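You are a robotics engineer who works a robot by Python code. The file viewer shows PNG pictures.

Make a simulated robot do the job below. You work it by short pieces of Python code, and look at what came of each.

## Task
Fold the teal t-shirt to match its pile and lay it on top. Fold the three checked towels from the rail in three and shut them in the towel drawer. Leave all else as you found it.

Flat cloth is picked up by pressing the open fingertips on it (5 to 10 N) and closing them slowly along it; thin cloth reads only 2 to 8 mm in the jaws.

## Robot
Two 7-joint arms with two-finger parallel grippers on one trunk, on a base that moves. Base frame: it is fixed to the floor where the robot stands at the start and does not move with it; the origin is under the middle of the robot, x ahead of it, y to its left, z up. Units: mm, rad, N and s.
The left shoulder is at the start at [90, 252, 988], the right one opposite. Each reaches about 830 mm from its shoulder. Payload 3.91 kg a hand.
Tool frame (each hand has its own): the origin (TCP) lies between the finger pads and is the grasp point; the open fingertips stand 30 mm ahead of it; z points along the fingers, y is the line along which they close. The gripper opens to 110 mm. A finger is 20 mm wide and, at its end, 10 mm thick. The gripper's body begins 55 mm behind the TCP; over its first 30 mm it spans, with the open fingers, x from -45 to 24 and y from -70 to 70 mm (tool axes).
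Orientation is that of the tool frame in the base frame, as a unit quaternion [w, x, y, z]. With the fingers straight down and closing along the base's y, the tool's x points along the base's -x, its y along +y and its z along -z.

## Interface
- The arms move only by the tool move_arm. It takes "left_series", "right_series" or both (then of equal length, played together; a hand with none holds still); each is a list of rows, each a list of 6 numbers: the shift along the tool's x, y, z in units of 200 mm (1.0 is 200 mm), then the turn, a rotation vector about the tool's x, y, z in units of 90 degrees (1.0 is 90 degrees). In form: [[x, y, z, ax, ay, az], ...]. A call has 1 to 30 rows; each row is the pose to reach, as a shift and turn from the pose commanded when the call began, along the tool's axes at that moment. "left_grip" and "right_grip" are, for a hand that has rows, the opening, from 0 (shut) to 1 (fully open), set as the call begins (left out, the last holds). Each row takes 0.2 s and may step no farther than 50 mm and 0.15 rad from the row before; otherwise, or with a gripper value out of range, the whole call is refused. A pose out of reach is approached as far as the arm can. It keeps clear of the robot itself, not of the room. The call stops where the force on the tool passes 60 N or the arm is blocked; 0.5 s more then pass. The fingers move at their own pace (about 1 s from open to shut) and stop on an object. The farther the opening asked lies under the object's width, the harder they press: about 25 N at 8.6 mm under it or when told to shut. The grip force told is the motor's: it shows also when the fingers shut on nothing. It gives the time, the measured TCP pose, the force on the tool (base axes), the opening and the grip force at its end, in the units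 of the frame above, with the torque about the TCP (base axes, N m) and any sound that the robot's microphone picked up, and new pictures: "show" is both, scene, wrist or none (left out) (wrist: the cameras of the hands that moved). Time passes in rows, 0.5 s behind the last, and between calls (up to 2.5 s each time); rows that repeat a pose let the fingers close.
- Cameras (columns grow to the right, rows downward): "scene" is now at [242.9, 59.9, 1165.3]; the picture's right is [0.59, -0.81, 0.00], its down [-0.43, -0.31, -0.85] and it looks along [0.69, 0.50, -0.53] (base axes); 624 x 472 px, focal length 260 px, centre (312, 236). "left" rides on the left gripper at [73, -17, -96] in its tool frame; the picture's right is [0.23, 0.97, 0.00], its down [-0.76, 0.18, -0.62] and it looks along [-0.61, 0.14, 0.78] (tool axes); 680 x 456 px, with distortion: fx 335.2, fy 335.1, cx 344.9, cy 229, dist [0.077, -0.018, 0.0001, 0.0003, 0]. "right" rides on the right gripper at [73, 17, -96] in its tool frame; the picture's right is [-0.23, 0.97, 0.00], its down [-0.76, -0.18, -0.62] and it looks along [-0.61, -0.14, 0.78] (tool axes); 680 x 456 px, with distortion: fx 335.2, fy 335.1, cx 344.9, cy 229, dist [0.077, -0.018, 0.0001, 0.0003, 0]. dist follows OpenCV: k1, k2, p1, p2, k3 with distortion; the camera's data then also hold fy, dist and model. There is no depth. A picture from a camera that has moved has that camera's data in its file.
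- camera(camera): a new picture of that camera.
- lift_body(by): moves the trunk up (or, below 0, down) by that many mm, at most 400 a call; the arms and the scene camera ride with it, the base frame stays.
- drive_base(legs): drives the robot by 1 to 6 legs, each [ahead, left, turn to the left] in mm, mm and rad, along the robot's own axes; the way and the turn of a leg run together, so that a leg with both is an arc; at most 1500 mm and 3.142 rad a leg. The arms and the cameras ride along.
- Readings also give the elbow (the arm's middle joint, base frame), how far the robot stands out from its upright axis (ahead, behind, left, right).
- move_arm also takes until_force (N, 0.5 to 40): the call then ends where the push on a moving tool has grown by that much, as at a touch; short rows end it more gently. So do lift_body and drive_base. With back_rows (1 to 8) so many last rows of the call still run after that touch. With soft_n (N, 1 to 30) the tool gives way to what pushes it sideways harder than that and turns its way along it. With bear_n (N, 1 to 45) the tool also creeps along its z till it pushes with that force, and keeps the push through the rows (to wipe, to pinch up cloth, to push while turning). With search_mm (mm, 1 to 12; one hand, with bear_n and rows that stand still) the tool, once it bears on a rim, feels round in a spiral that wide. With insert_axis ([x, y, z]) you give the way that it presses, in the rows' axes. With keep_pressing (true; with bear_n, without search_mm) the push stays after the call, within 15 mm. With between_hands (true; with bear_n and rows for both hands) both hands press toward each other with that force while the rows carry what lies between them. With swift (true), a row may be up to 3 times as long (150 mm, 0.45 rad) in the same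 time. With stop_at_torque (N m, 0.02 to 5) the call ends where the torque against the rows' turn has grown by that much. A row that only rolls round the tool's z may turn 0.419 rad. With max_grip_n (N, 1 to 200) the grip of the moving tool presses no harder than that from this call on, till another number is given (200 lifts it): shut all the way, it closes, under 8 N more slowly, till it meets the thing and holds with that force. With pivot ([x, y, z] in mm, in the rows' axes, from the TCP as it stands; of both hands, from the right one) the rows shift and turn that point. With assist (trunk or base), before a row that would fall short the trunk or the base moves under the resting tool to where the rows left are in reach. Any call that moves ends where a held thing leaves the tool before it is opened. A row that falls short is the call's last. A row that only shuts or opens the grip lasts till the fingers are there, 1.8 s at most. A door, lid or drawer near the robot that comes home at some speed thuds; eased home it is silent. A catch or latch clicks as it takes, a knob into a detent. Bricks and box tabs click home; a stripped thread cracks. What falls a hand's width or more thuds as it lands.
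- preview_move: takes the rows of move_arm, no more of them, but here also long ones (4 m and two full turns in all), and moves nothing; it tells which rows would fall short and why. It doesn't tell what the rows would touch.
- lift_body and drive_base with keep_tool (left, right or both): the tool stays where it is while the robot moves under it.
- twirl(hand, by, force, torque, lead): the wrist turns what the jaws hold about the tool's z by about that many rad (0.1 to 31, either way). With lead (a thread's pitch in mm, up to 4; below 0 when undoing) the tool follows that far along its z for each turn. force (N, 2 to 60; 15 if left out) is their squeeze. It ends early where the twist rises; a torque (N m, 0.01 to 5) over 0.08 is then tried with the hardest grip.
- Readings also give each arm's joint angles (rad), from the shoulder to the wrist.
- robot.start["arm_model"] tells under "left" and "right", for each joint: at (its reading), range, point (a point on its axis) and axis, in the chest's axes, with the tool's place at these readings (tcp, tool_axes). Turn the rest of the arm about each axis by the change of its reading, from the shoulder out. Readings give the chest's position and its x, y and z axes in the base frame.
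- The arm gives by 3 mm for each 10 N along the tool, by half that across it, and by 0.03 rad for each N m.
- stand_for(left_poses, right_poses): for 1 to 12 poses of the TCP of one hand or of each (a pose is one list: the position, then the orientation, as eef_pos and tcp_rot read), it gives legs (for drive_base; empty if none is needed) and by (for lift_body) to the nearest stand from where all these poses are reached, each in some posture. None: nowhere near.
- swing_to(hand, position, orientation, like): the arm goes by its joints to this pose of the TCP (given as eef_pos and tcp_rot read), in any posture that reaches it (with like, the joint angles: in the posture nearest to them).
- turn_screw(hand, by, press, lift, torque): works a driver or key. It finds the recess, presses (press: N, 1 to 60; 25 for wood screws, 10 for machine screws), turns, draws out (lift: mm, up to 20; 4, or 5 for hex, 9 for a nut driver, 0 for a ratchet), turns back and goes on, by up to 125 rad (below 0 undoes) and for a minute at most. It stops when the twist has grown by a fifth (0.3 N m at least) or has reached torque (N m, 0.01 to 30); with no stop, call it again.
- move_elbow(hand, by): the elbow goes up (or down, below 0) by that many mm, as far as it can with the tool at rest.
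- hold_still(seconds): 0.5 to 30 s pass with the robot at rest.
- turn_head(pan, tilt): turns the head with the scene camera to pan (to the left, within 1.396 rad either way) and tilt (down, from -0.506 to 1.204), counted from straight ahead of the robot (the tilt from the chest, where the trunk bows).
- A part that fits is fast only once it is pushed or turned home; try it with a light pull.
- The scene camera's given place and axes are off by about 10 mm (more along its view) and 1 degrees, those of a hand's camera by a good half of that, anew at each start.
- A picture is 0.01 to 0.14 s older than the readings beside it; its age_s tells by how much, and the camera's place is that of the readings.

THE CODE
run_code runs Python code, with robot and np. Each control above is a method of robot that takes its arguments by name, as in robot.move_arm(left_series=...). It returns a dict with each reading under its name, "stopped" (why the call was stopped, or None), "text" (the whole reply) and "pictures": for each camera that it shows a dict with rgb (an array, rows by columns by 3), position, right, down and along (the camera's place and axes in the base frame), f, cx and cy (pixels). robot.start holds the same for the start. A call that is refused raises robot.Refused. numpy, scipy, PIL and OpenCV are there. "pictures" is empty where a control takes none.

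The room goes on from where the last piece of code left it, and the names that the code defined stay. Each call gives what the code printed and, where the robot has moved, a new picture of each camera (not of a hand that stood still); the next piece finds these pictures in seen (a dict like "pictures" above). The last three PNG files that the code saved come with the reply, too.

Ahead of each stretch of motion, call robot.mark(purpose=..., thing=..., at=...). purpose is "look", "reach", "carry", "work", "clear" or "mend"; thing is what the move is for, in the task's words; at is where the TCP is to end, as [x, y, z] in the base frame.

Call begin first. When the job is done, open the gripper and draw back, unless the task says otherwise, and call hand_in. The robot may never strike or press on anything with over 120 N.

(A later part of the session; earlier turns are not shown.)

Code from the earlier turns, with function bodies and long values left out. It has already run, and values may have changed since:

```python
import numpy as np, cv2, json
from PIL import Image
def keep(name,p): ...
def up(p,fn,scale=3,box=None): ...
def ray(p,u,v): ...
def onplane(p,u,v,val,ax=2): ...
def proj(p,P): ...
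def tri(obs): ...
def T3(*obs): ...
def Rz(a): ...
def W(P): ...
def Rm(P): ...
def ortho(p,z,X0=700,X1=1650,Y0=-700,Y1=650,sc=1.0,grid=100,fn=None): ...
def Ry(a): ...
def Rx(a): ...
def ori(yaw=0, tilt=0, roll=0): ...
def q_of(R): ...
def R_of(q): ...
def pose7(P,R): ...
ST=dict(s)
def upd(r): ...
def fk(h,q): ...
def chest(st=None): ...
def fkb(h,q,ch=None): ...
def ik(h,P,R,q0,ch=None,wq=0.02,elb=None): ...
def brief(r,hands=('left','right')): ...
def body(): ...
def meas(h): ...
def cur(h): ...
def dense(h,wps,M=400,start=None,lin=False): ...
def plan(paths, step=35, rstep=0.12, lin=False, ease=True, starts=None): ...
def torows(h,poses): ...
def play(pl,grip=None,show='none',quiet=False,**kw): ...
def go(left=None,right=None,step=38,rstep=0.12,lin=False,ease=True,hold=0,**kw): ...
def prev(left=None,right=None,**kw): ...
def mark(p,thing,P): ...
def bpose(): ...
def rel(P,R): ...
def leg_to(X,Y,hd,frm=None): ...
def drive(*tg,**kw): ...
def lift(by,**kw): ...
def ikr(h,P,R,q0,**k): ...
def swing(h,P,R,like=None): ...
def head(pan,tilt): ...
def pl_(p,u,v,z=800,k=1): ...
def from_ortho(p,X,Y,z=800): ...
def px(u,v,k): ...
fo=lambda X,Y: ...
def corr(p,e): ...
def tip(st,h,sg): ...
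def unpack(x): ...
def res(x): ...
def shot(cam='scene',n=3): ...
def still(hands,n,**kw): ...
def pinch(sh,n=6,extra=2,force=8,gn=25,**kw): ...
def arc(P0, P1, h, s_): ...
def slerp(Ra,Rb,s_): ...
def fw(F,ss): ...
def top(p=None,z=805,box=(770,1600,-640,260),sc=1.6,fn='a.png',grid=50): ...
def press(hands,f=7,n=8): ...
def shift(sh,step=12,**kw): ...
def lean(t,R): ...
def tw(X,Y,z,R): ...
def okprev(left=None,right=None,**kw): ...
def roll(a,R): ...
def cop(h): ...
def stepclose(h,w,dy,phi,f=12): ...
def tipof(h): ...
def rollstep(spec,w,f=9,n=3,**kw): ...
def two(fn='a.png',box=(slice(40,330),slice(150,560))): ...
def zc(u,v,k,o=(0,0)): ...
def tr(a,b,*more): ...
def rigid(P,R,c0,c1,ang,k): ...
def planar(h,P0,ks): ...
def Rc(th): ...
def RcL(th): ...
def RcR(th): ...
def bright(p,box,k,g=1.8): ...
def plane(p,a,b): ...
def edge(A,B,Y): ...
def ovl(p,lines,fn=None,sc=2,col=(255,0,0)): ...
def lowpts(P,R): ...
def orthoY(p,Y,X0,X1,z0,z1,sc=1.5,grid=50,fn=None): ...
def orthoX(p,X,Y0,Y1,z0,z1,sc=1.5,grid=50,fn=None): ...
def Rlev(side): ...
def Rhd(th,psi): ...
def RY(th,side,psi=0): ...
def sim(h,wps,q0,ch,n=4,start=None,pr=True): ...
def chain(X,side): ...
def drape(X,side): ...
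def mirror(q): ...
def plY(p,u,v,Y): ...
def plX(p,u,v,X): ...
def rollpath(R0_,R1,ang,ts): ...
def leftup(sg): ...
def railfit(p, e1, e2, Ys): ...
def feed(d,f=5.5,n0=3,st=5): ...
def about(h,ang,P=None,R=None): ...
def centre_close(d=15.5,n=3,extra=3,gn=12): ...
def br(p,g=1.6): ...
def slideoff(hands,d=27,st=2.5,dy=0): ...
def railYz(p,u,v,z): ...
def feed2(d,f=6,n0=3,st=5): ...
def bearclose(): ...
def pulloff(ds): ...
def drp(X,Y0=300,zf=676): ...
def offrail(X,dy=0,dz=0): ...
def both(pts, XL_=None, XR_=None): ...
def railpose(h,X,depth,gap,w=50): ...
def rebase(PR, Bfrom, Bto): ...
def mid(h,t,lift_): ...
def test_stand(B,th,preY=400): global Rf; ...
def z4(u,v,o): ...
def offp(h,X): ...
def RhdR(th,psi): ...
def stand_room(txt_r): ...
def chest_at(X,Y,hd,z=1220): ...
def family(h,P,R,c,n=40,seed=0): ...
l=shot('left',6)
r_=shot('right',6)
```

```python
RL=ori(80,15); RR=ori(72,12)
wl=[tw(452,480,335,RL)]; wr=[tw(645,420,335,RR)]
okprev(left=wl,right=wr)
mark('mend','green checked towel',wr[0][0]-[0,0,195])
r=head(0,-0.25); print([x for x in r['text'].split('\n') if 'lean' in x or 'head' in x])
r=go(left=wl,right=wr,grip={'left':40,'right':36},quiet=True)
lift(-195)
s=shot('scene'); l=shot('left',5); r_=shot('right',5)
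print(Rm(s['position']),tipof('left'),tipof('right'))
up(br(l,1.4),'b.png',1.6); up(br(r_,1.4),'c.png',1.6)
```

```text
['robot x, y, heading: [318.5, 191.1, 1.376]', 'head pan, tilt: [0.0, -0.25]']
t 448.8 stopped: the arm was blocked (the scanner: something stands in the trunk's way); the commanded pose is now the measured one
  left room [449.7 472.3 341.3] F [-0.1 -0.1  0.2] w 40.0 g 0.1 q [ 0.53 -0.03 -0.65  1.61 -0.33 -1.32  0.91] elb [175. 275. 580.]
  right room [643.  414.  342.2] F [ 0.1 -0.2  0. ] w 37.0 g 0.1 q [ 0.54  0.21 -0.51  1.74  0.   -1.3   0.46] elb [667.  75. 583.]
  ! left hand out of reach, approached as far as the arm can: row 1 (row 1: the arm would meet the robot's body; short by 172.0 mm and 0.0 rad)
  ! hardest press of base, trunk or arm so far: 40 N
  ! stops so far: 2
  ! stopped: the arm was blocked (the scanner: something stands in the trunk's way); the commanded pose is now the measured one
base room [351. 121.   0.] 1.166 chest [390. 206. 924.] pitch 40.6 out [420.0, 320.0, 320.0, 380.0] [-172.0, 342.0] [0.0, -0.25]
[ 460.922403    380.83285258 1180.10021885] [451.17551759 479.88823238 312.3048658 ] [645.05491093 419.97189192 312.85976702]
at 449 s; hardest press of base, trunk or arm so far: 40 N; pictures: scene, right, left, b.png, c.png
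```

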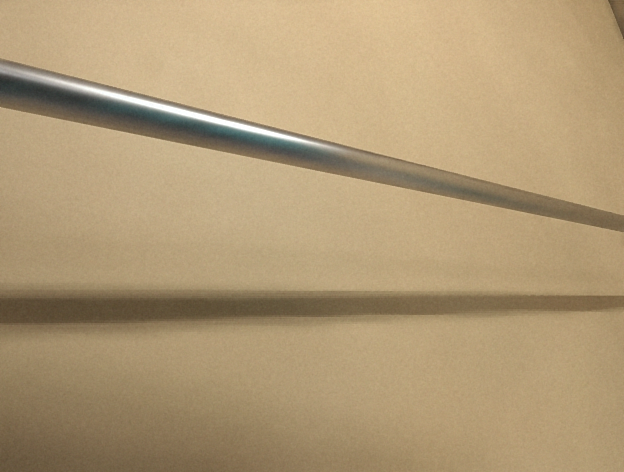

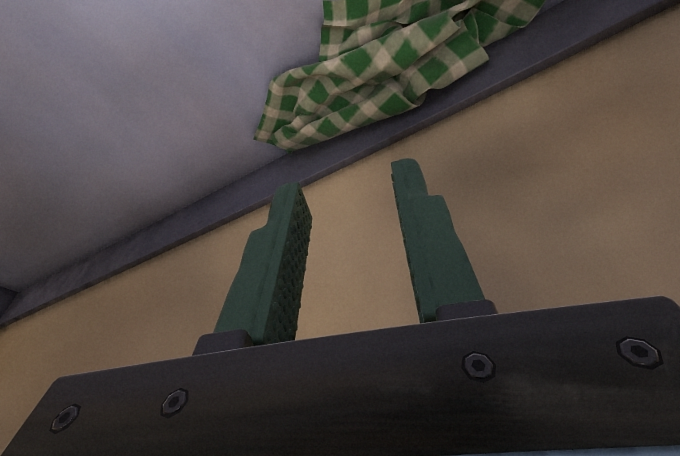

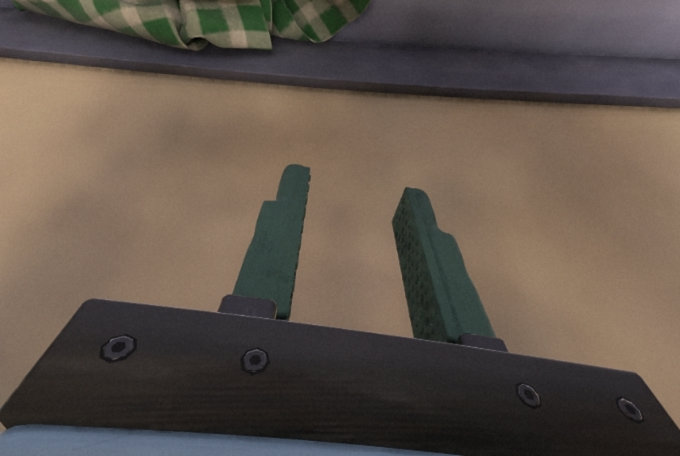

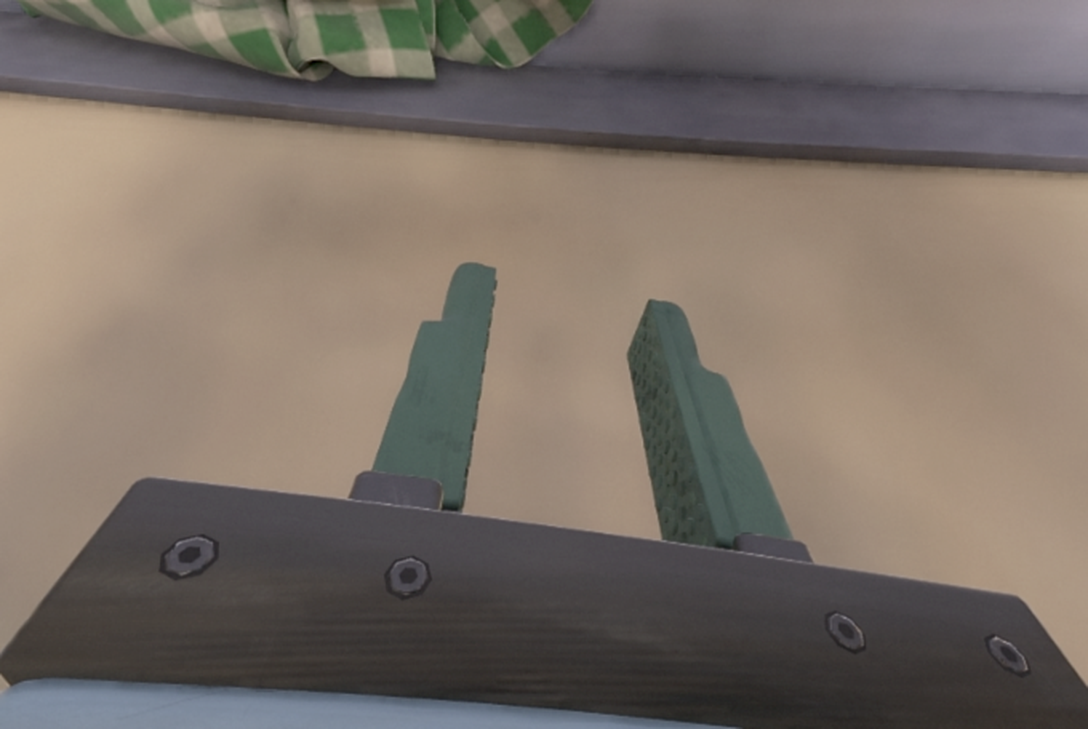

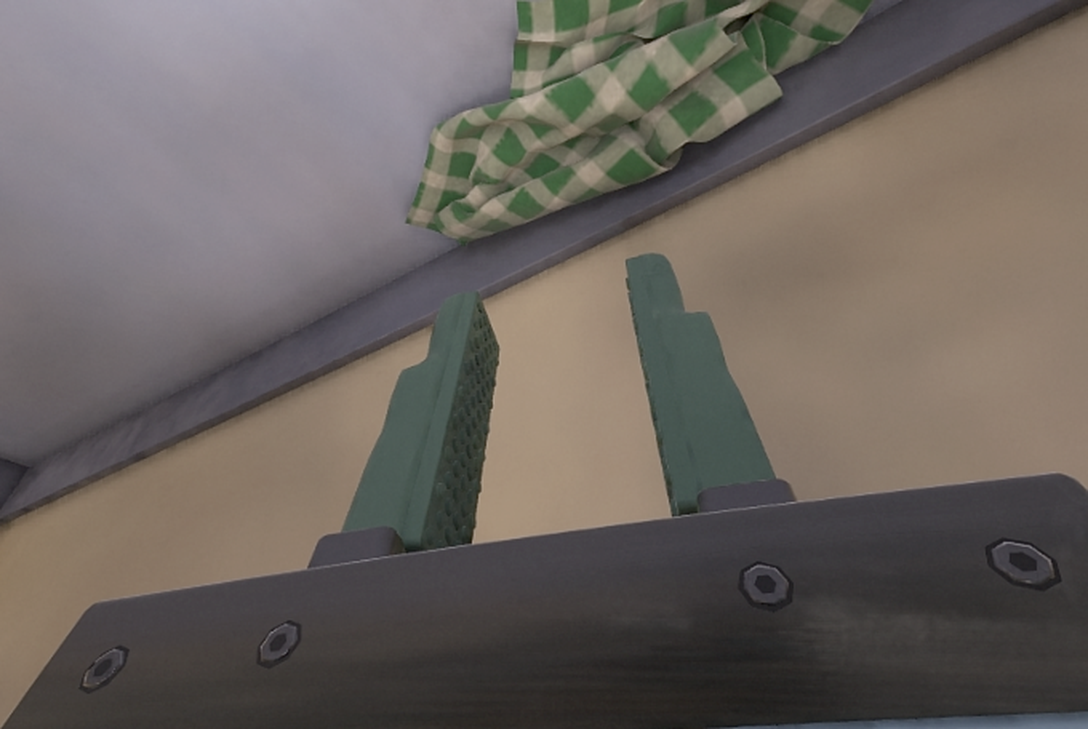

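```python
mark('mend','green checked towel',[630,320,170])
drive((315,45,np.radians(61)))
lift(-171)
s=shot('scene'); print(Rm(s['position']),tipof('left'),tipof('right'))
```

```text
t 450.1 stopped: None
  left room [449.8 384.3 341.3] F [-0.1 -0.2  0.2] w 40.0 g 0.2 q [ 0.53 -0.03 -0.65  1.61 -0.33 -1.32  0.91] elb [157. 217. 580.]
  right room [636.2 306.4 342.3] F [ 0.  -0.7 -0.1] w 37.0 g 0.1 q [ 0.54  0.21 -0.51  1.74  0.   -1.3   0.46] elb [626. -33. 583.]
  ! hardest press of base, trunk or arm so far: 40 N
  ! stops so far: 2
base room [316.  43.   0.] 1.067 chest [363. 126. 924.] pitch 40.6 out [420.0, 320.0, 320.0, 380.0] [-173.0, 342.0] [0.0, -0.25]
t 451.1 stopped: None
  left room [449.9 384.3 319. ] F [-0.2 -0.3  0.1] w 40.0 g 0.0 q [ 0.54 -0.03 -0.65  1.64 -0.34 -1.33  0.9 ] elb [157. 217. 555.]
  right room [636.1 306.  319.6] F [-0.  -0.6  0. ] w 37.0 g 0.1 q [ 0.55  0.21 -0.51  1.76 -0.   -1.31  0.46] elb [627. -33. 558.]
  ! left hand out of reach, approached as far as the arm can: row 1 (row 1: the arm would meet the robot's body; short by 148.0 mm and 0.0 rad)
  ! hardest press of base, trunk or arm so far: 40 N
  ! stops so far: 2
base room [316.  43.   0.] 1.065 chest [367. 132. 899.] pitch 42.0 out [420.0, 320.0, 320.0, 380.0] [-150.0, 364.0] [0.0, -0.25]
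[ 456.06233369  299.94547672 1152.89925653] [452.133724   391.7133841  290.02804196] [638.65457494 311.71220136 290.2570885 ]
at 451 s; hardest press of base, trunk or arm so far: 40 N; pictures: scene, right, left
```

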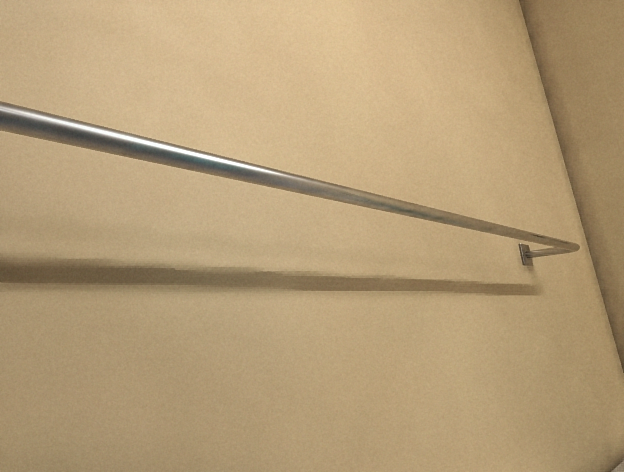

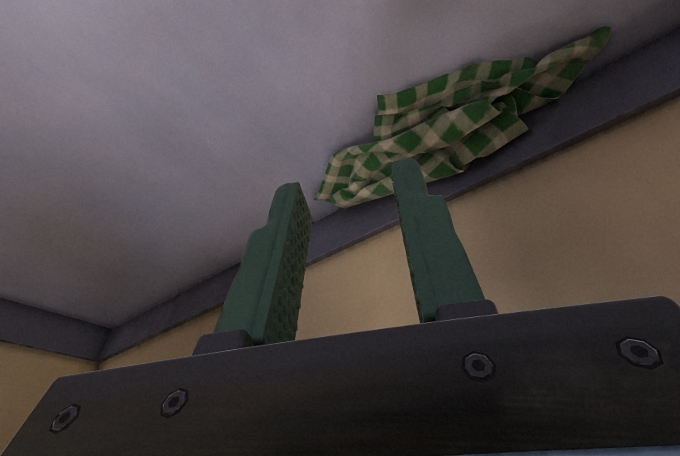

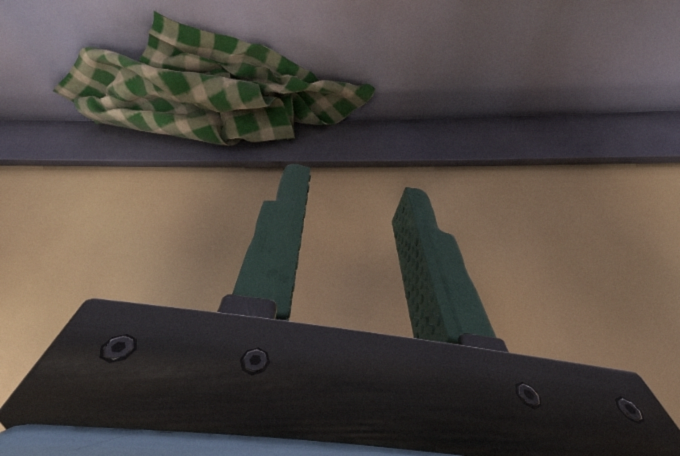

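```python
ch=(np.array(ST['chest position']),np.array(ST['chest axes']).T)
P,R=cur('left')
F=family('left',P,R,ch,n=60)
for q,pts in F[::6]: print(np.round(q,2),'sh',pts[1].round(),'elb',pts[3].round(),'wr',pts[5].round())
prev(left=[(P-[0,0,150],R)])
prev(left=[(P-[0,0,150],R)],right=[(cur('right')[0]-[0,0,150],cur('right')[1])])
```

```text
[ 1.35  0.31 -1.75  1.64  0.32 -1.34  1.87] sh [153. 266. 886.] elb [178. 463. 617.] wr [436. 337. 502.]
[ 0.87  0.24 -1.13  1.64 -0.03 -1.41  1.37] sh [153. 266. 886.] elb [133. 342. 561.] wr [436. 337. 502.]
[ 0.69  0.13 -0.88  1.64 -0.19 -1.39  1.13] sh [153. 266. 886.] elb [137. 279. 552.] wr [436. 337. 502.]
[ 0.6   0.05 -0.75  1.64 -0.28 -1.36  1.  ] sh [153. 266. 886.] elb [146. 243. 553.] wr [436. 337. 502.]
[ 0.53 -0.04 -0.63  1.64 -0.36 -1.32  0.89] sh [153. 266. 886.] elb [159. 212. 556.] wr [436. 337. 502.]
[ 0.47 -0.13 -0.53  1.64 -0.42 -1.28  0.78] sh [153. 266. 886.] elb [174. 185. 562.] wr [436. 337. 502.]
[ 0.41 -0.24 -0.42  1.64 -0.5  -1.22  0.65] sh [153. 266. 886.] elb [195. 157. 573.] wr [436. 337. 502.]
[ 0.37 -0.34 -0.32  1.64 -0.56 -1.16  0.54] sh [153. 266. 886.] elb [217. 135. 585.] wr [436. 337. 502.]
[ 0.36 -0.38 -0.28  1.64 -0.58 -1.13  0.5 ] sh [153. 266. 886.] elb [227. 128. 591.] wr [436. 337. 502.]
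[ 0.36 -0.38 -0.28  1.64 -0.58 -1.13  0.5 ] sh [153. 266. 886.] elb [227. 128. 591.] wr [436. 337. 502.]
5 rows: every row is in reach
5 rows: every row is in reach
at 451 s; hardest press of base, trunk or arm so far: 40 N; pictures: scene
```

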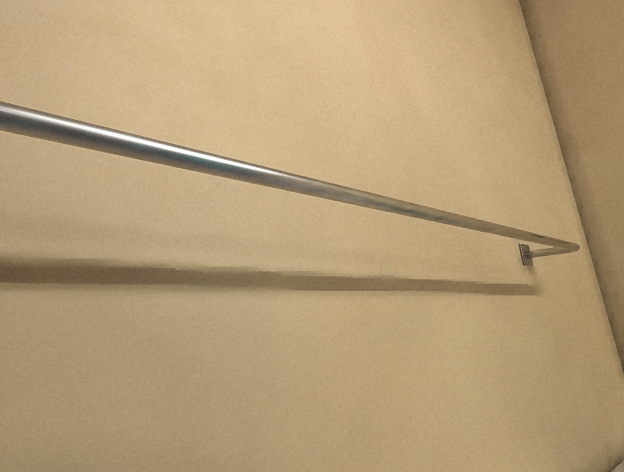

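```python
B0=np.r_[bpose()[0],bpose()[1]]; B2=np.array([355,138,np.radians(61)])
RL=ori(80,15)
pL=rebase(tw(455,485,290,RL),B2,B0); print(pL[0])
F=family('left',*pL,ch,n=80)
q=min(F,key=lambda a:abs(a[0][2]+1.15)); print(np.round(q[0],2),q[1][3].round())
mark('mend','green checked towel',pL[0]-[0,0,150])
swing('left',*pL,like=q[0])
lift(-149)
s=shot('scene'); print(Rm(s['position']),tipof('left'),tipof('right'))
```

```text
[414.33107062 381.89036439 318.97777479]
[ 0.86  0.34 -1.18  1.72 -0.01 -1.44  1.52] [105. 353. 567.]
t 452.8 stopped: None
  left room [413.5 381.6 319.1] F [-0.1  0.   0.2] w 40.0 g 0.0 q [ 0.82  0.32 -1.12  1.72 -0.04 -1.43  1.47] elb [102. 340. 564.]
  ! hardest press of base, trunk or arm so far: 40 N
  ! stops so far: 2
t 454.3 stopped: None
  left room [414.  382.1 242.1] F [-0.3 -0.3  0. ] w 40.0 g 0.0 q [ 0.83  0.34 -1.12  1.79 -0.09 -1.47  1.48] elb [102. 347. 478.]
  right room [636.8 305.7 243. ] F [-0.4 -0.  -0.1] w 37.0 g 0.0 q [ 0.55  0.22 -0.5   1.84 -0.04 -1.33  0.47] elb [630. -35. 477.]
  ! left hand out of reach, approached as far as the arm can: row 1 (row 1: the arm would meet the robot's body; short by 71.0 mm and 0.0 rad)
  ! hardest press of base, trunk or arm so far: 40 N
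  ! stops so far: 2
base room [316.  43.   0.] 1.065 chest [379. 154. 815.] pitch 46.2 out [420.0, 320.0, 410.0, 380.0] [-73.0, 442.0] [0.0, -0.25]
[ 471.48027639  328.14862084 1061.59950939] [415.34789187 389.63110153 213.09453814] [639.40297602 311.34535439 213.65689927]
at 454 s; hardest press of base, trunk or arm so far: 40 N; pictures: scene, right, left
```

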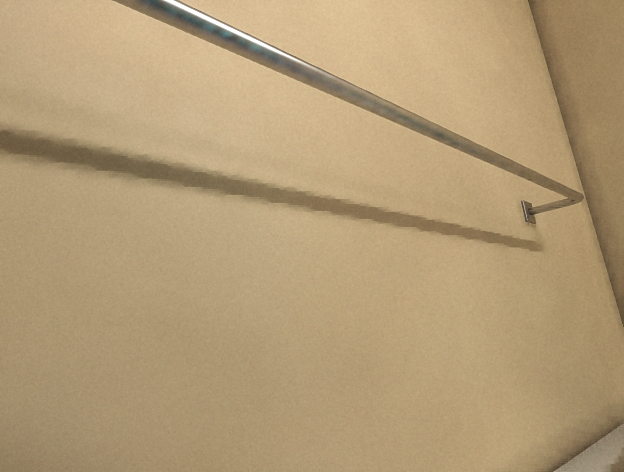

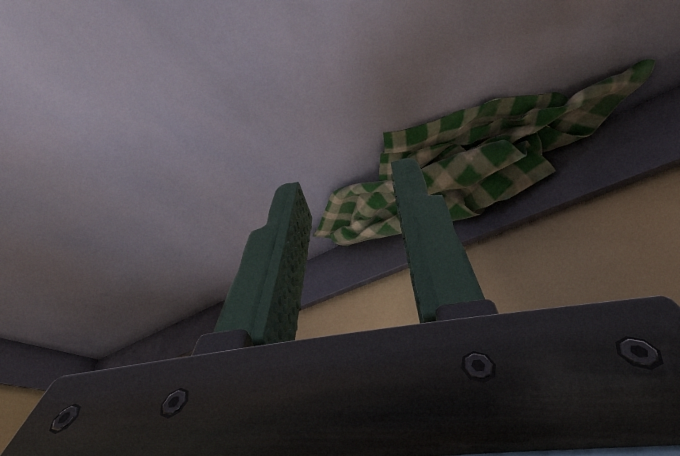

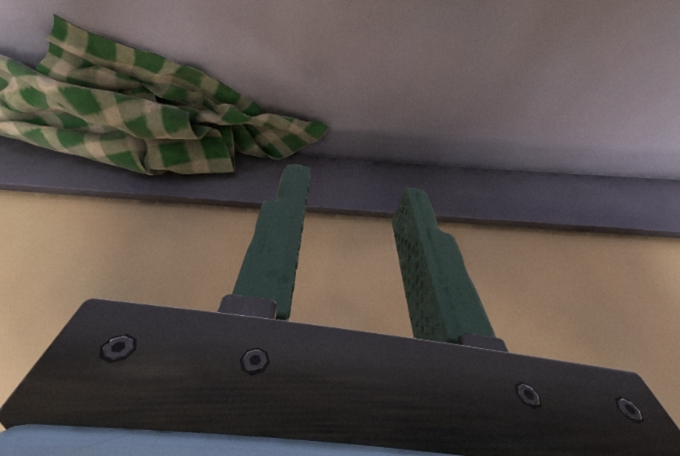

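```python
B0=np.r_[bpose()[0],bpose()[1]]
for B in ([355,138,61],[365,155,61],[375,170,61],[350,150,65]):
    Bx=np.array([B[0],B[1],np.radians(B[2])])
    gl=rebase(tw(472,528,0,RL),Bx,B0); gr=rebase(tw(652,460,0,RR),Bx,B0)
    print(B,robot.stand_for(left_poses=[pose7(*gl)],right_poses=[pose7(*gr)])['text'].replace('\n',' '))
    prev(left=[gl],right=[gr])
print(ST['chest position'],ST['chest axes'])
```

```text
[355, 138, 61] legs: None by: None
8 rows: left hand would fall short: row 8 (row 8: the arm is stretched; short by 7.0 mm and 0.0 rad; the last pose is in reach with the trunk moved by -50.0 mm; with assist the robot looks for a place from which the rows are in reach)
right hand would fall short: row 8 (row 8: the arm is stretched; short by 6.0 mm and 0.0 rad; the last pose is in reach with the trunk moved by -50.0 mm; with assist the robot looks for a place from which the rows are in reach)
[365, 155, 61] legs: None by: None
8 rows: every row is in reach
[375, 170, 61] legs: None by: None
8 rows: every row is in reach
[350, 150, 65] legs: None by: None
8 rows: left hand would fall short: row 8 (row 8: the arm is stretched; short by 15.0 mm and 0.0 rad; the last pose is in reach with the trunk moved by -50.0 mm; with assist the robot looks for a place from which the rows are in reach)
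[338.6, 229.8, 815.1] [[0.1993, 0.6622, -0.7223], [-0.9576, 0.2882, 0.0], [0.2082, 0.6917, 0.6915]]
at 454 s; hardest press of base, trunk or arm so far: 40 N; pictures: scene
```

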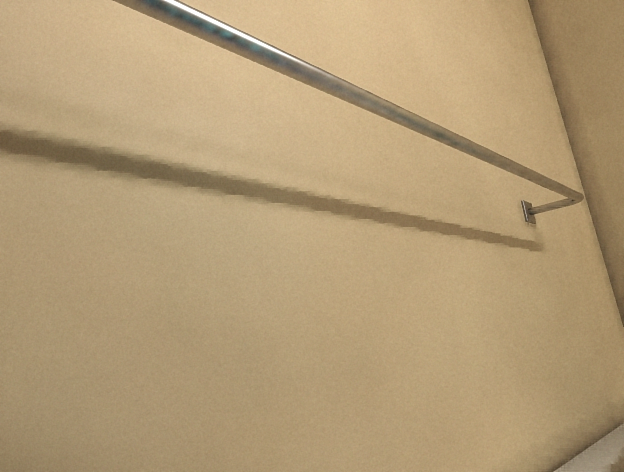

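```python
mark('mend','green checked towel',cur('right')[0]-[0,0,50])
lift(-50)
B0=np.r_[bpose()[0],bpose()[1]]
ch=(np.array(ST['chest position']),np.array(ST['chest axes']).T)
for B in ([355,135,61],[360,145,62],[355,125,64]):
    Bx=np.array([B[0],B[1],np.radians(B[2])])
    gl=rebase(tw(472,528,0,RL),Bx,B0); gr=rebase(tw(652,460,0,RR),Bx,B0)
    prev(left=[gl],right=[gr])
    for h,g in (('left',gl),('right',gr)):
        q=sim(h,[g],ST[h+'_joint angles'],ch,n=8,start=cur(h),pr=False)[0]
        pts=Rm(fkb(h,q,ch)[2])
        print(B,h,q.round(2),'sh',rebase((pts[1],np.eye(3)),B0,Bx)[0].round(),'elb',rebase((pts[3],np.eye(3)),B0,Bx)[0].round())
```

```text
t 455.8 stopped: None
  left room [413.7 381.9 191.4] F [-0.  -0.2  0.1] w 40.0 g 0.1 q [ 1.08  0.41 -1.43  1.78  0.04 -1.47  1.75] elb [118. 420. 449.]
  right room [635.7 306.1 192.3] F [-0.1 -0.5 -0.3] w 37.0 g 0.1 q [ 0.47  0.08 -0.36  1.85 -0.12 -1.29  0.3 ] elb [581. -31. 434.]
  ! hardest press of base, trunk or arm so far: 40 N
  ! stops so far: 2
base room [316.  43.   0.] 1.065 chest [385. 165. 770.] pitch 47.7 out [420.0, 310.0, 420.0, 330.0] [-23.0, 492.0] [0.0, -0.25]
6 rows: every row is in reach
[355, 135, 61] left [ 1.11  0.11 -1.43  0.88  0.05 -0.86  1.72] sh [210. 391. 756.] elb [249. 480. 436.]
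[355, 135, 61] right [ 0.83 -0.08 -0.41  0.89 -0.17 -0.72  0.34] sh [652. 148. 756.] elb [632. 190. 425.]
6 rows: every row is in reach
[360, 145, 62] left [ 1.1   0.11 -1.45  0.89  0.03 -0.87  1.73] sh [211. 398. 756.] elb [248. 483. 435.]
[360, 145, 62] right [ 0.79 -0.06 -0.41  0.95 -0.18 -0.73  0.35] sh [656. 163. 756.] elb [634. 188. 423.]
6 rows: every row is in reach
[355, 125, 64] left [ 1.14  0.06 -1.44  0.8   0.08 -0.83  1.66] sh [197. 373. 756.] elb [252. 463. 439.]
[355, 125, 64] right [ 0.82 -0.06 -0.38  0.91 -0.16 -0.73  0.35] sh [651. 153. 756.] elb [634. 189. 424.]
at 456 s; hardest press of base, trunk or arm so far: 40 N; pictures: scene, right, left
```

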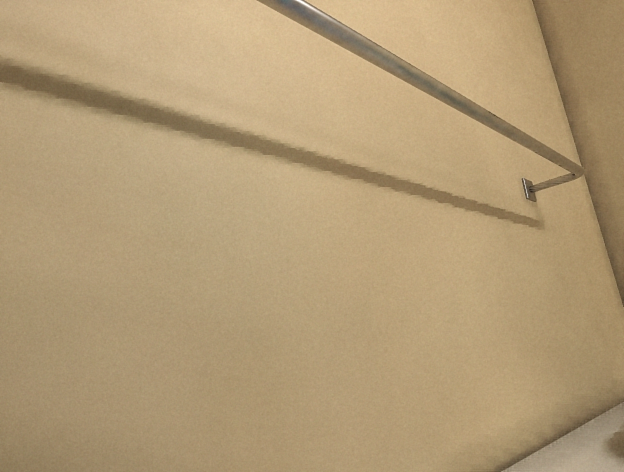

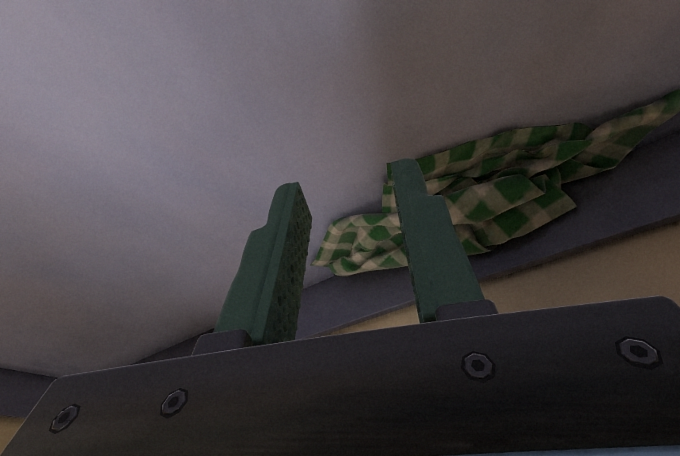

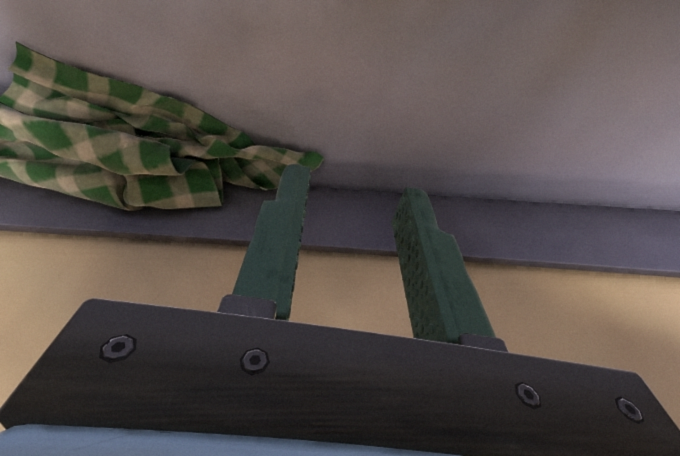

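```python
B2=np.array([352,125,np.radians(63.5)])
pL=rebase(tw(458,495,80,RL),B2,B0); pR=rebase(tw(645,430,80,RR),B2,B0)
F=family('left',*pL,ch,n=80)
for q,pts in F[::8]: print(np.round(q,2),rebase((pts[3],np.eye(3)),B0,B2)[0].round())
q=min(F,key=lambda a:abs(a[0][2]+1.05)); print(np.round(q[0],2),rebase((q[1][3],np.eye(3)),B0,B2)[0].round())
okprev(right=[pR])
mark('mend','green checked towel',pL[0])
swing('left',*pL,like=q[0])
r=go(right=[pR],quiet=True)
eL=rebase((Rm(ST['left_elbow']),np.eye(3)),B0,B2)[0]; eR=rebase((Rm(ST['right_elbow']),np.eye(3)),B0,B2)[0]; print(eL,eR)
if eL[1]<460:
    mark('mend','green checked towel',tw(645,430,80,RR)[0])
    drive(tuple(B2))
s=shot('scene'); l=shot('left',5); r_=shot('right',5)
print(Rm(s['position']),tipof('left'),tipof('right'))
up(br(l,1.5),'b.png',1.6); up(br(r_,1.5),'c.png',1.6)
```

```text
[ 1.28  0.27 -1.72  1.38  0.18 -1.16  1.91] [202. 525. 458.]
[ 0.9   0.22 -1.14  1.38 -0.11 -1.18  1.47] [170. 427. 427.]
[ 0.71  0.09 -0.81  1.38 -0.29 -1.13  1.21] [179. 361. 422.]
[ 0.64  0.02 -0.68  1.38 -0.36 -1.09  1.09] [190. 333. 424.]
[ 0.61 -0.02 -0.61  1.38 -0.39 -1.07  1.03] [197. 319. 426.]
[ 0.54 -0.15 -0.43  1.38 -0.49 -1.01  0.87] [221. 286. 434.]
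[ 0.51 -0.22 -0.34  1.38 -0.53 -0.97  0.79] [236. 270. 441.]
[ 0.49 -0.3  -0.24  1.38 -0.58 -0.92  0.7 ] [254. 257. 448.]
[ 0.47 -0.37 -0.15  1.38 -0.62 -0.87  0.61] [272. 246. 457.]
[ 0.47 -0.38 -0.14  1.38 -0.62 -0.87  0.6 ] [274. 245. 458.]
[ 0.84  0.19 -1.03  1.38 -0.17 -1.17  1.39] [171. 405. 424.]
Traceback (most recent call last):
  File "code186", line 8, in <module>
    swing('left',*pL,like=q[0])
    ~~~~~^^^^^^^^^^^^^^^^^^^^^^
  File "code13", line 8, in swing
    r=robot.swing_to(hand=h,position=p[:3],orientation=p[3:],**kw); CMD[h]=(np.array(P,float),R); brief(r,(h,)); return r
Refused: it found no way there; nothing moved
at 456 s; hardest press of base, trunk or arm so far: 40 N; pictures: scene
```

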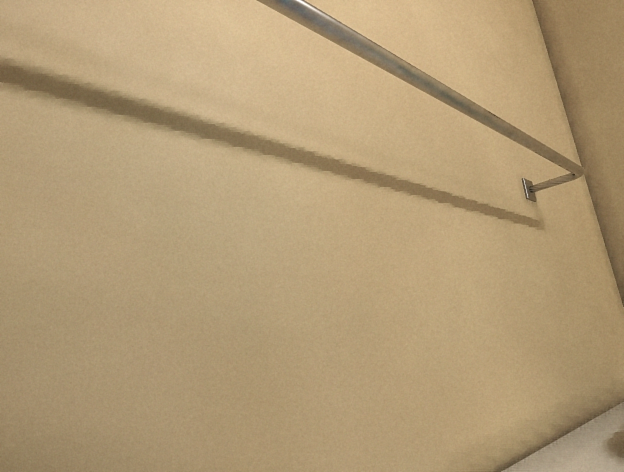

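```python
okprev(left=[pL],right=[pR])
r=go(left=[pL],right=[pR])
eL=rebase((Rm(ST['left_elbow']),np.eye(3)),B0,B2)[0]; eR=rebase((Rm(ST['right_elbow']),np.eye(3)),B0,B2)[0]; print(eL,eR)
if eL[1]>440:
    r=robot.move_elbow(hand='left',by=-float(min(25,eL[2]-424))); brief(r,('left',))
    eL=rebase((Rm(ST['left_elbow']),np.eye(3)),B0,B2)[0]; print(eL)
```

```text
t 457.0 stopped: None
  left room [436.4 400.1 109.5] F [-0.4 -0.   0.7] w 40.0 g 0.2 q [ 1.09  0.28 -1.44  1.39  0.04 -1.18  1.7 ] elb [159. 406. 440.]
  right room [620.  328.9 109.5] F [-0.3  0.2  0.3] w 37.0 g 0.1 q [ 0.61  0.06 -0.45  1.46 -0.12 -1.04  0.35] elb [597.  12. 425.]
  ! left joints allow a turn about the tool's z of: [5.585, -0.873]
  ! right joints allow a turn about the tool's z of: [0.0, -5.061]
  ! hardest press of base, trunk or arm so far: 40 N
  ! stops so far: 2
[179.72542893 481.2271216  440.2       ] [634.75408615 106.52226293 425.        ]
t 457.9 stopped: None
  left room [436.6 399.3 109.1] F [ 0.1 -0.2  0.3] w 40.0 g 0.1 q [ 0.95  0.24 -1.22  1.38 -0.08 -1.18  1.54] elb [150. 366. 430.]
  ! hardest press of base, trunk or arm so far: 40 N
  ! stops so far: 2
[171.88577742 440.66568839 429.9       ]
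at 458 s; hardest press of base, trunk or arm so far: 40 N; pictures: scene, right, left
```

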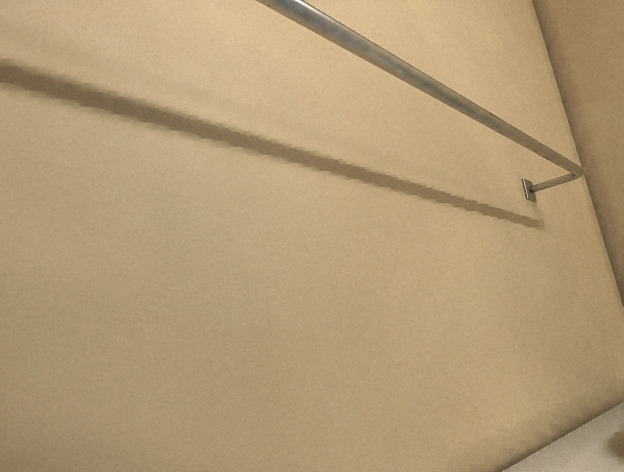

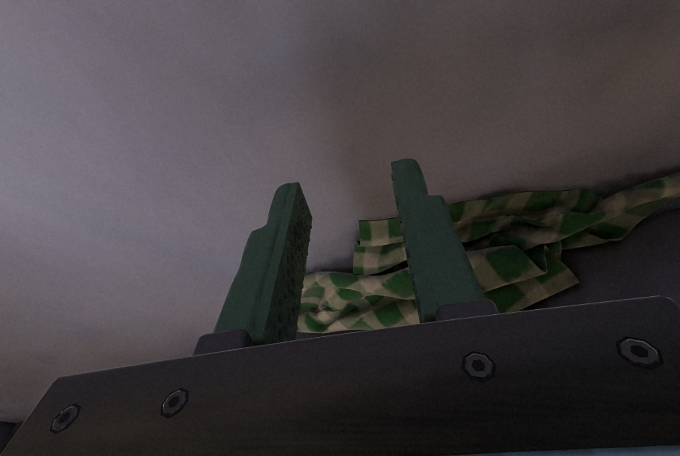

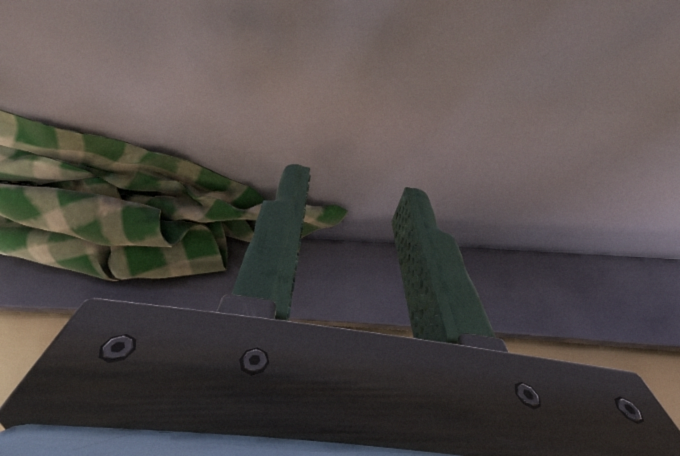

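```python
mark('mend','green checked towel',tw(645,430,80,RR)[0])
drive(tuple(B2))
s=shot('scene'); l=shot('left',5); r_=shot('right',5)
print(Rm(s['position']),tipof('left'),tipof('right'))
up(br(l,1.6),'b.png',1.6); up(br(r_,1.6),'c.png',1.6)
```

```text
t 459.9 stopped: None
  left room [456.6 487.6 109. ] F [-0.1  0.1  0.7] w 40.0 g 0.1 q [ 0.95  0.24 -1.22  1.38 -0.08 -1.18  1.54] elb [171. 442. 430.]
  right room [642.3 425.  109.3] F [-0.3 -0.1 -0.2] w 37.0 g 0.1 q [ 0.66  0.14 -0.56  1.46 -0.07 -1.04  0.46] elb [659. 109. 425.]
  ! hardest press of base, trunk or arm so far: 40 N
  ! stops so far: 2
base room [355. 126.   0.] 1.111 chest [415. 251. 771.] pitch 47.7 out [430.0, 310.0, 380.0, 360.0] [-22.0, 492.0] [0.0, -0.25]
[ 500.98613838  430.63594721 1014.60021885] [458.01537214 495.36336977  80.04832738] [644.16751966 431.00804607  79.95786909]
at 460 s; hardest press of base, trunk or arm so far: 40 N; pictures: scene, right, left, b.png, c.png
```

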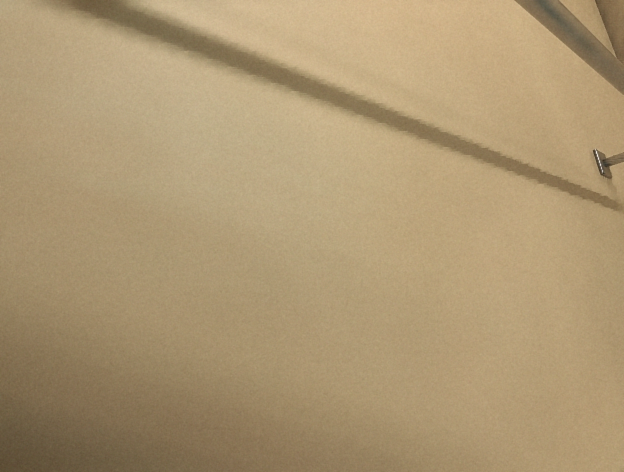

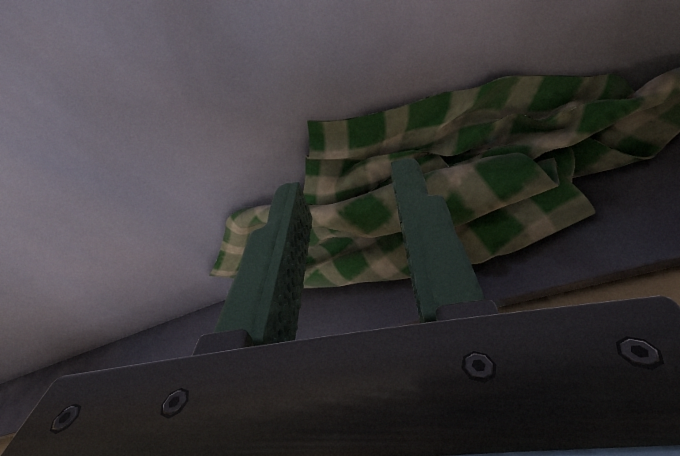

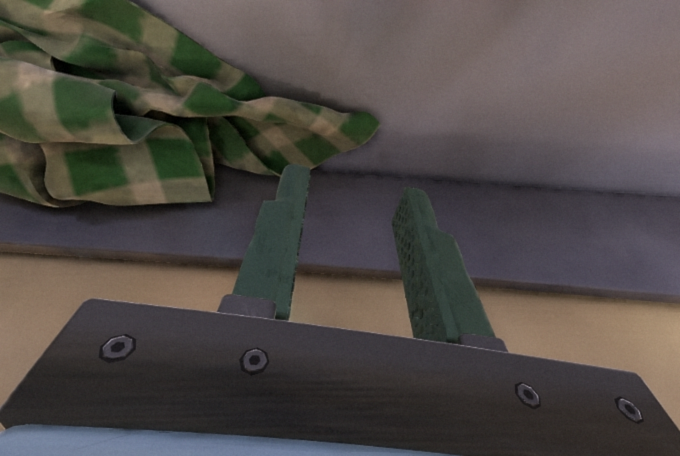

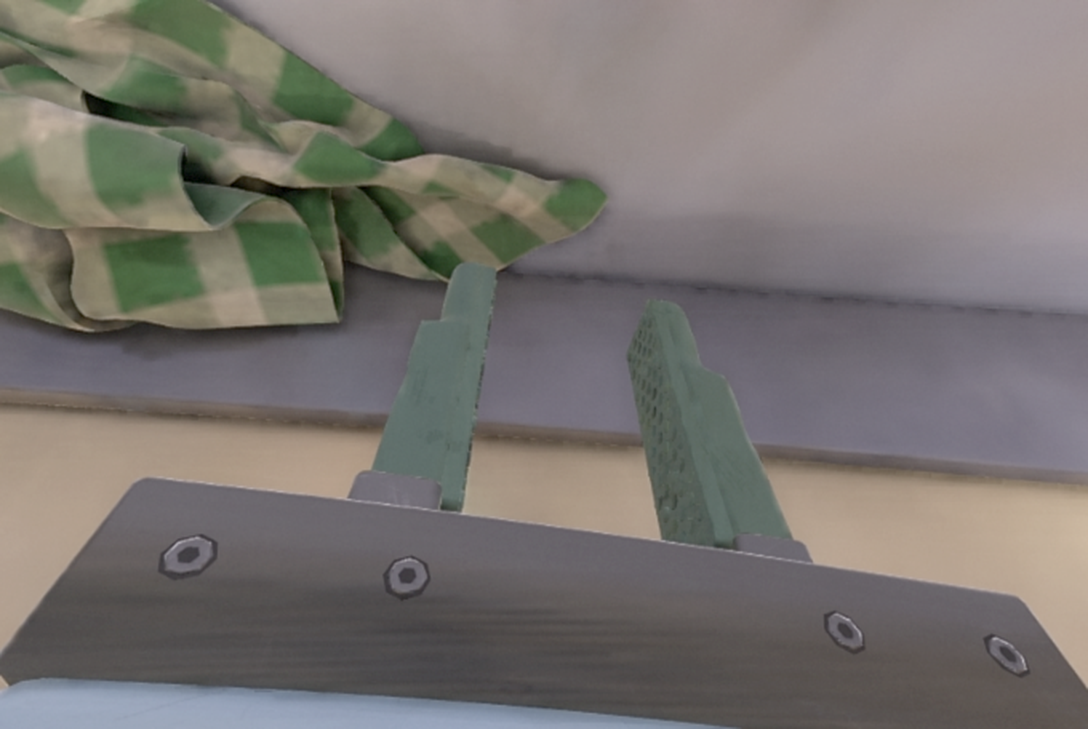

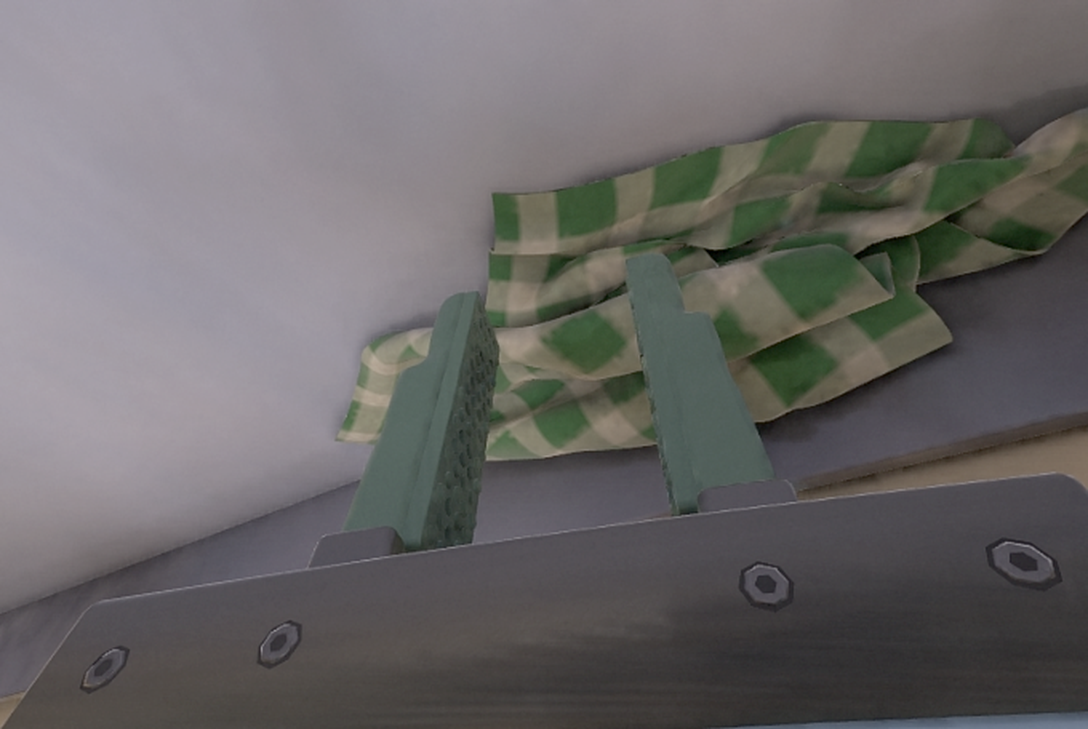

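```python
Image.fromarray(ortho(br(l,1.8),5,420,600,460,590,5.5,20)).save('a.png')
Image.fromarray(ortho(br(r_,1.8),5,560,730,410,530,5.5,20)).save('b.png')
up(br(l,1.8),'c.png',5,(190,70,400,200))
print(pl_(l,380,124,5),pl_(l,500,184,0),pl_(r_,308,121,5))
```

```text
[441.9 521.3   5. ] [348.1 567.6   0. ] [674.8 439.9   5. ]
at 460 s; hardest press of base, trunk or arm so far: 40 N; pictures: a.png, b.png, c.png
```

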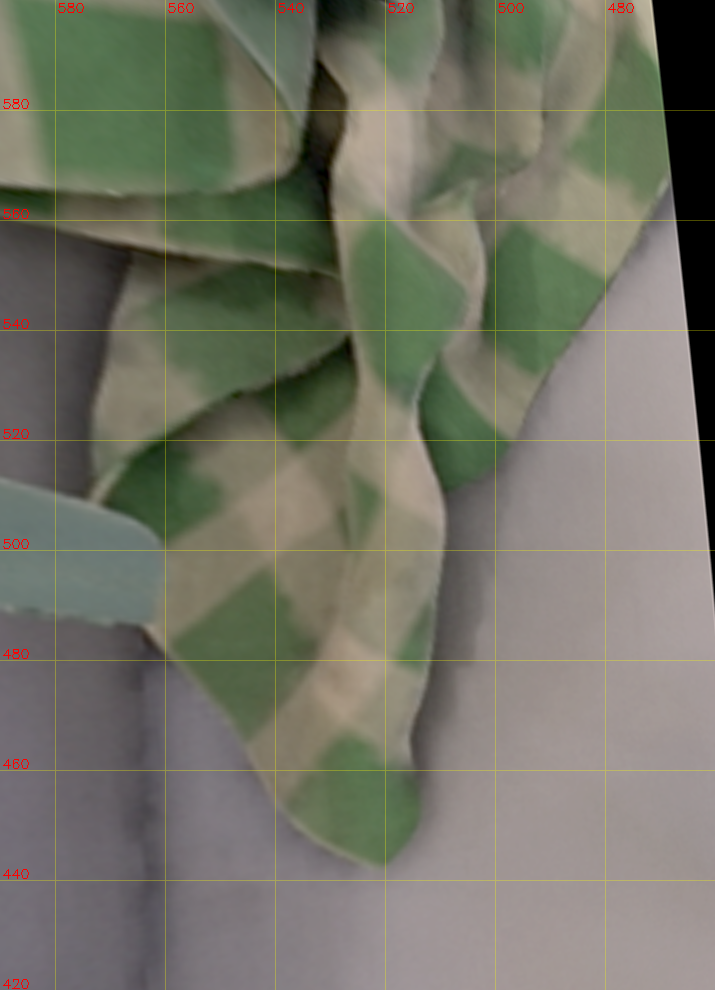

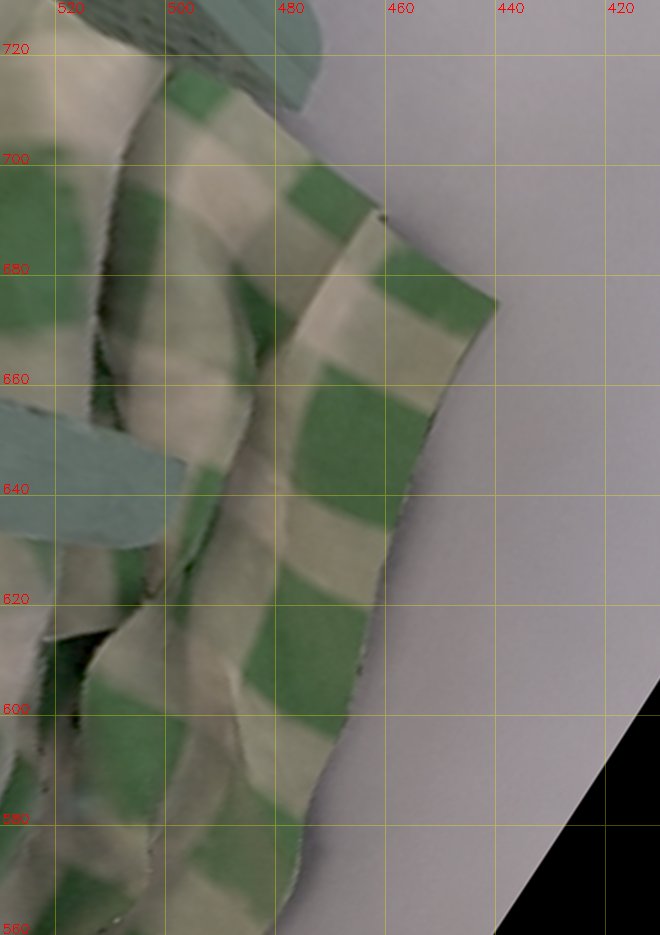

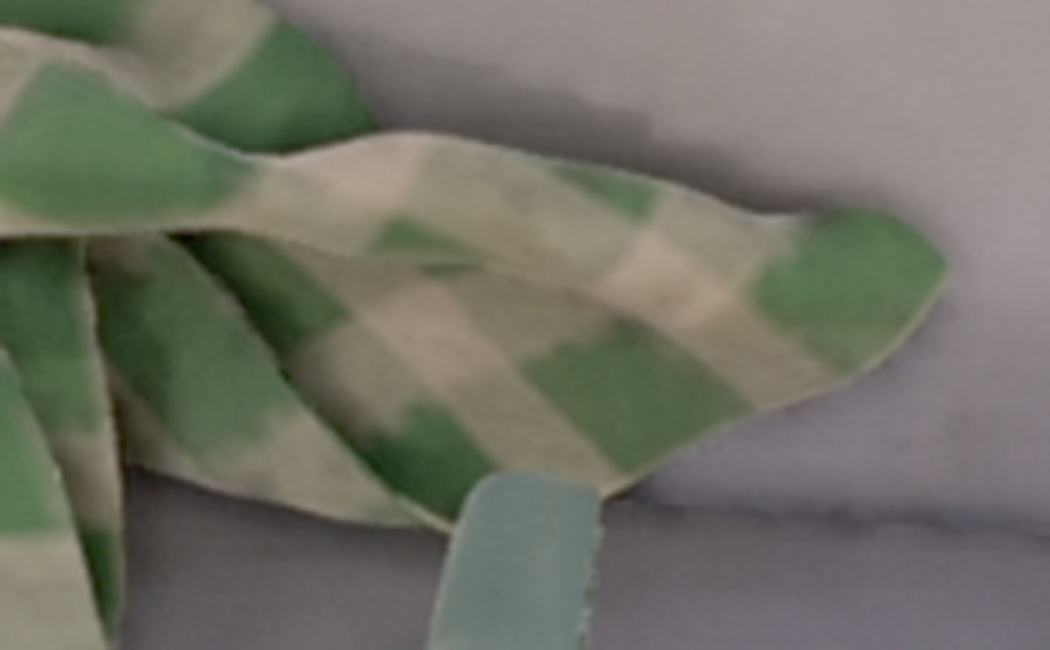

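```python
RL=ori(87,11); RR=ori(66,6)
wl=[tw(462,522,45,RL),tw(464,528,20,RL)]; wr=[tw(656,458,45,RR),tw(658,467,18,RR)]
prev(left=wl+[tw(464,529,-8,RL)],right=wr+[tw(658,467,-8,RR)])
okprev(left=wl+[tw(464,529,-5,RL)],right=wr+[tw(658,467,-5,RR)])
mark('mend','green checked towel',tw(658,467,0,RR)[0])
r=go(left=wl,right=wr,grip=30,step=18)
l=shot('left',3); r_=shot('right',3)
up(br(l,1.7),'b.png',1.6); up(br(r_,1.7),'c.png',1.6)
```

```text
4 rows: every row is in reach
t 461.5 stopped: None
  left room [464.1 522.3  49.7] F [-0.1 -0.6  0.3] w 30.0 g 0.0 q [ 1.03  0.09 -1.13  0.97  0.03 -0.96  1.51] elb [226. 446. 431.]
  right room [657.2 463.6  47.4] F [-0.3 -0.  -0.3] w 29.9 g 0.0 q [ 0.9  -0.   -0.5   0.95 -0.02 -0.92  0.48] elb [655. 202. 426.]
  ! left joints allow a turn about the tool's z of: [5.411, -1.396]
  ! right joints allow a turn about the tool's z of: [0.524, -4.712]
  ! hardest press of base, trunk or arm so far: 40 N
  ! stops so far: 2
at 461 s; hardest press of base, trunk or arm so far: 40 N; pictures: scene, right, left, b.png, c.png
```

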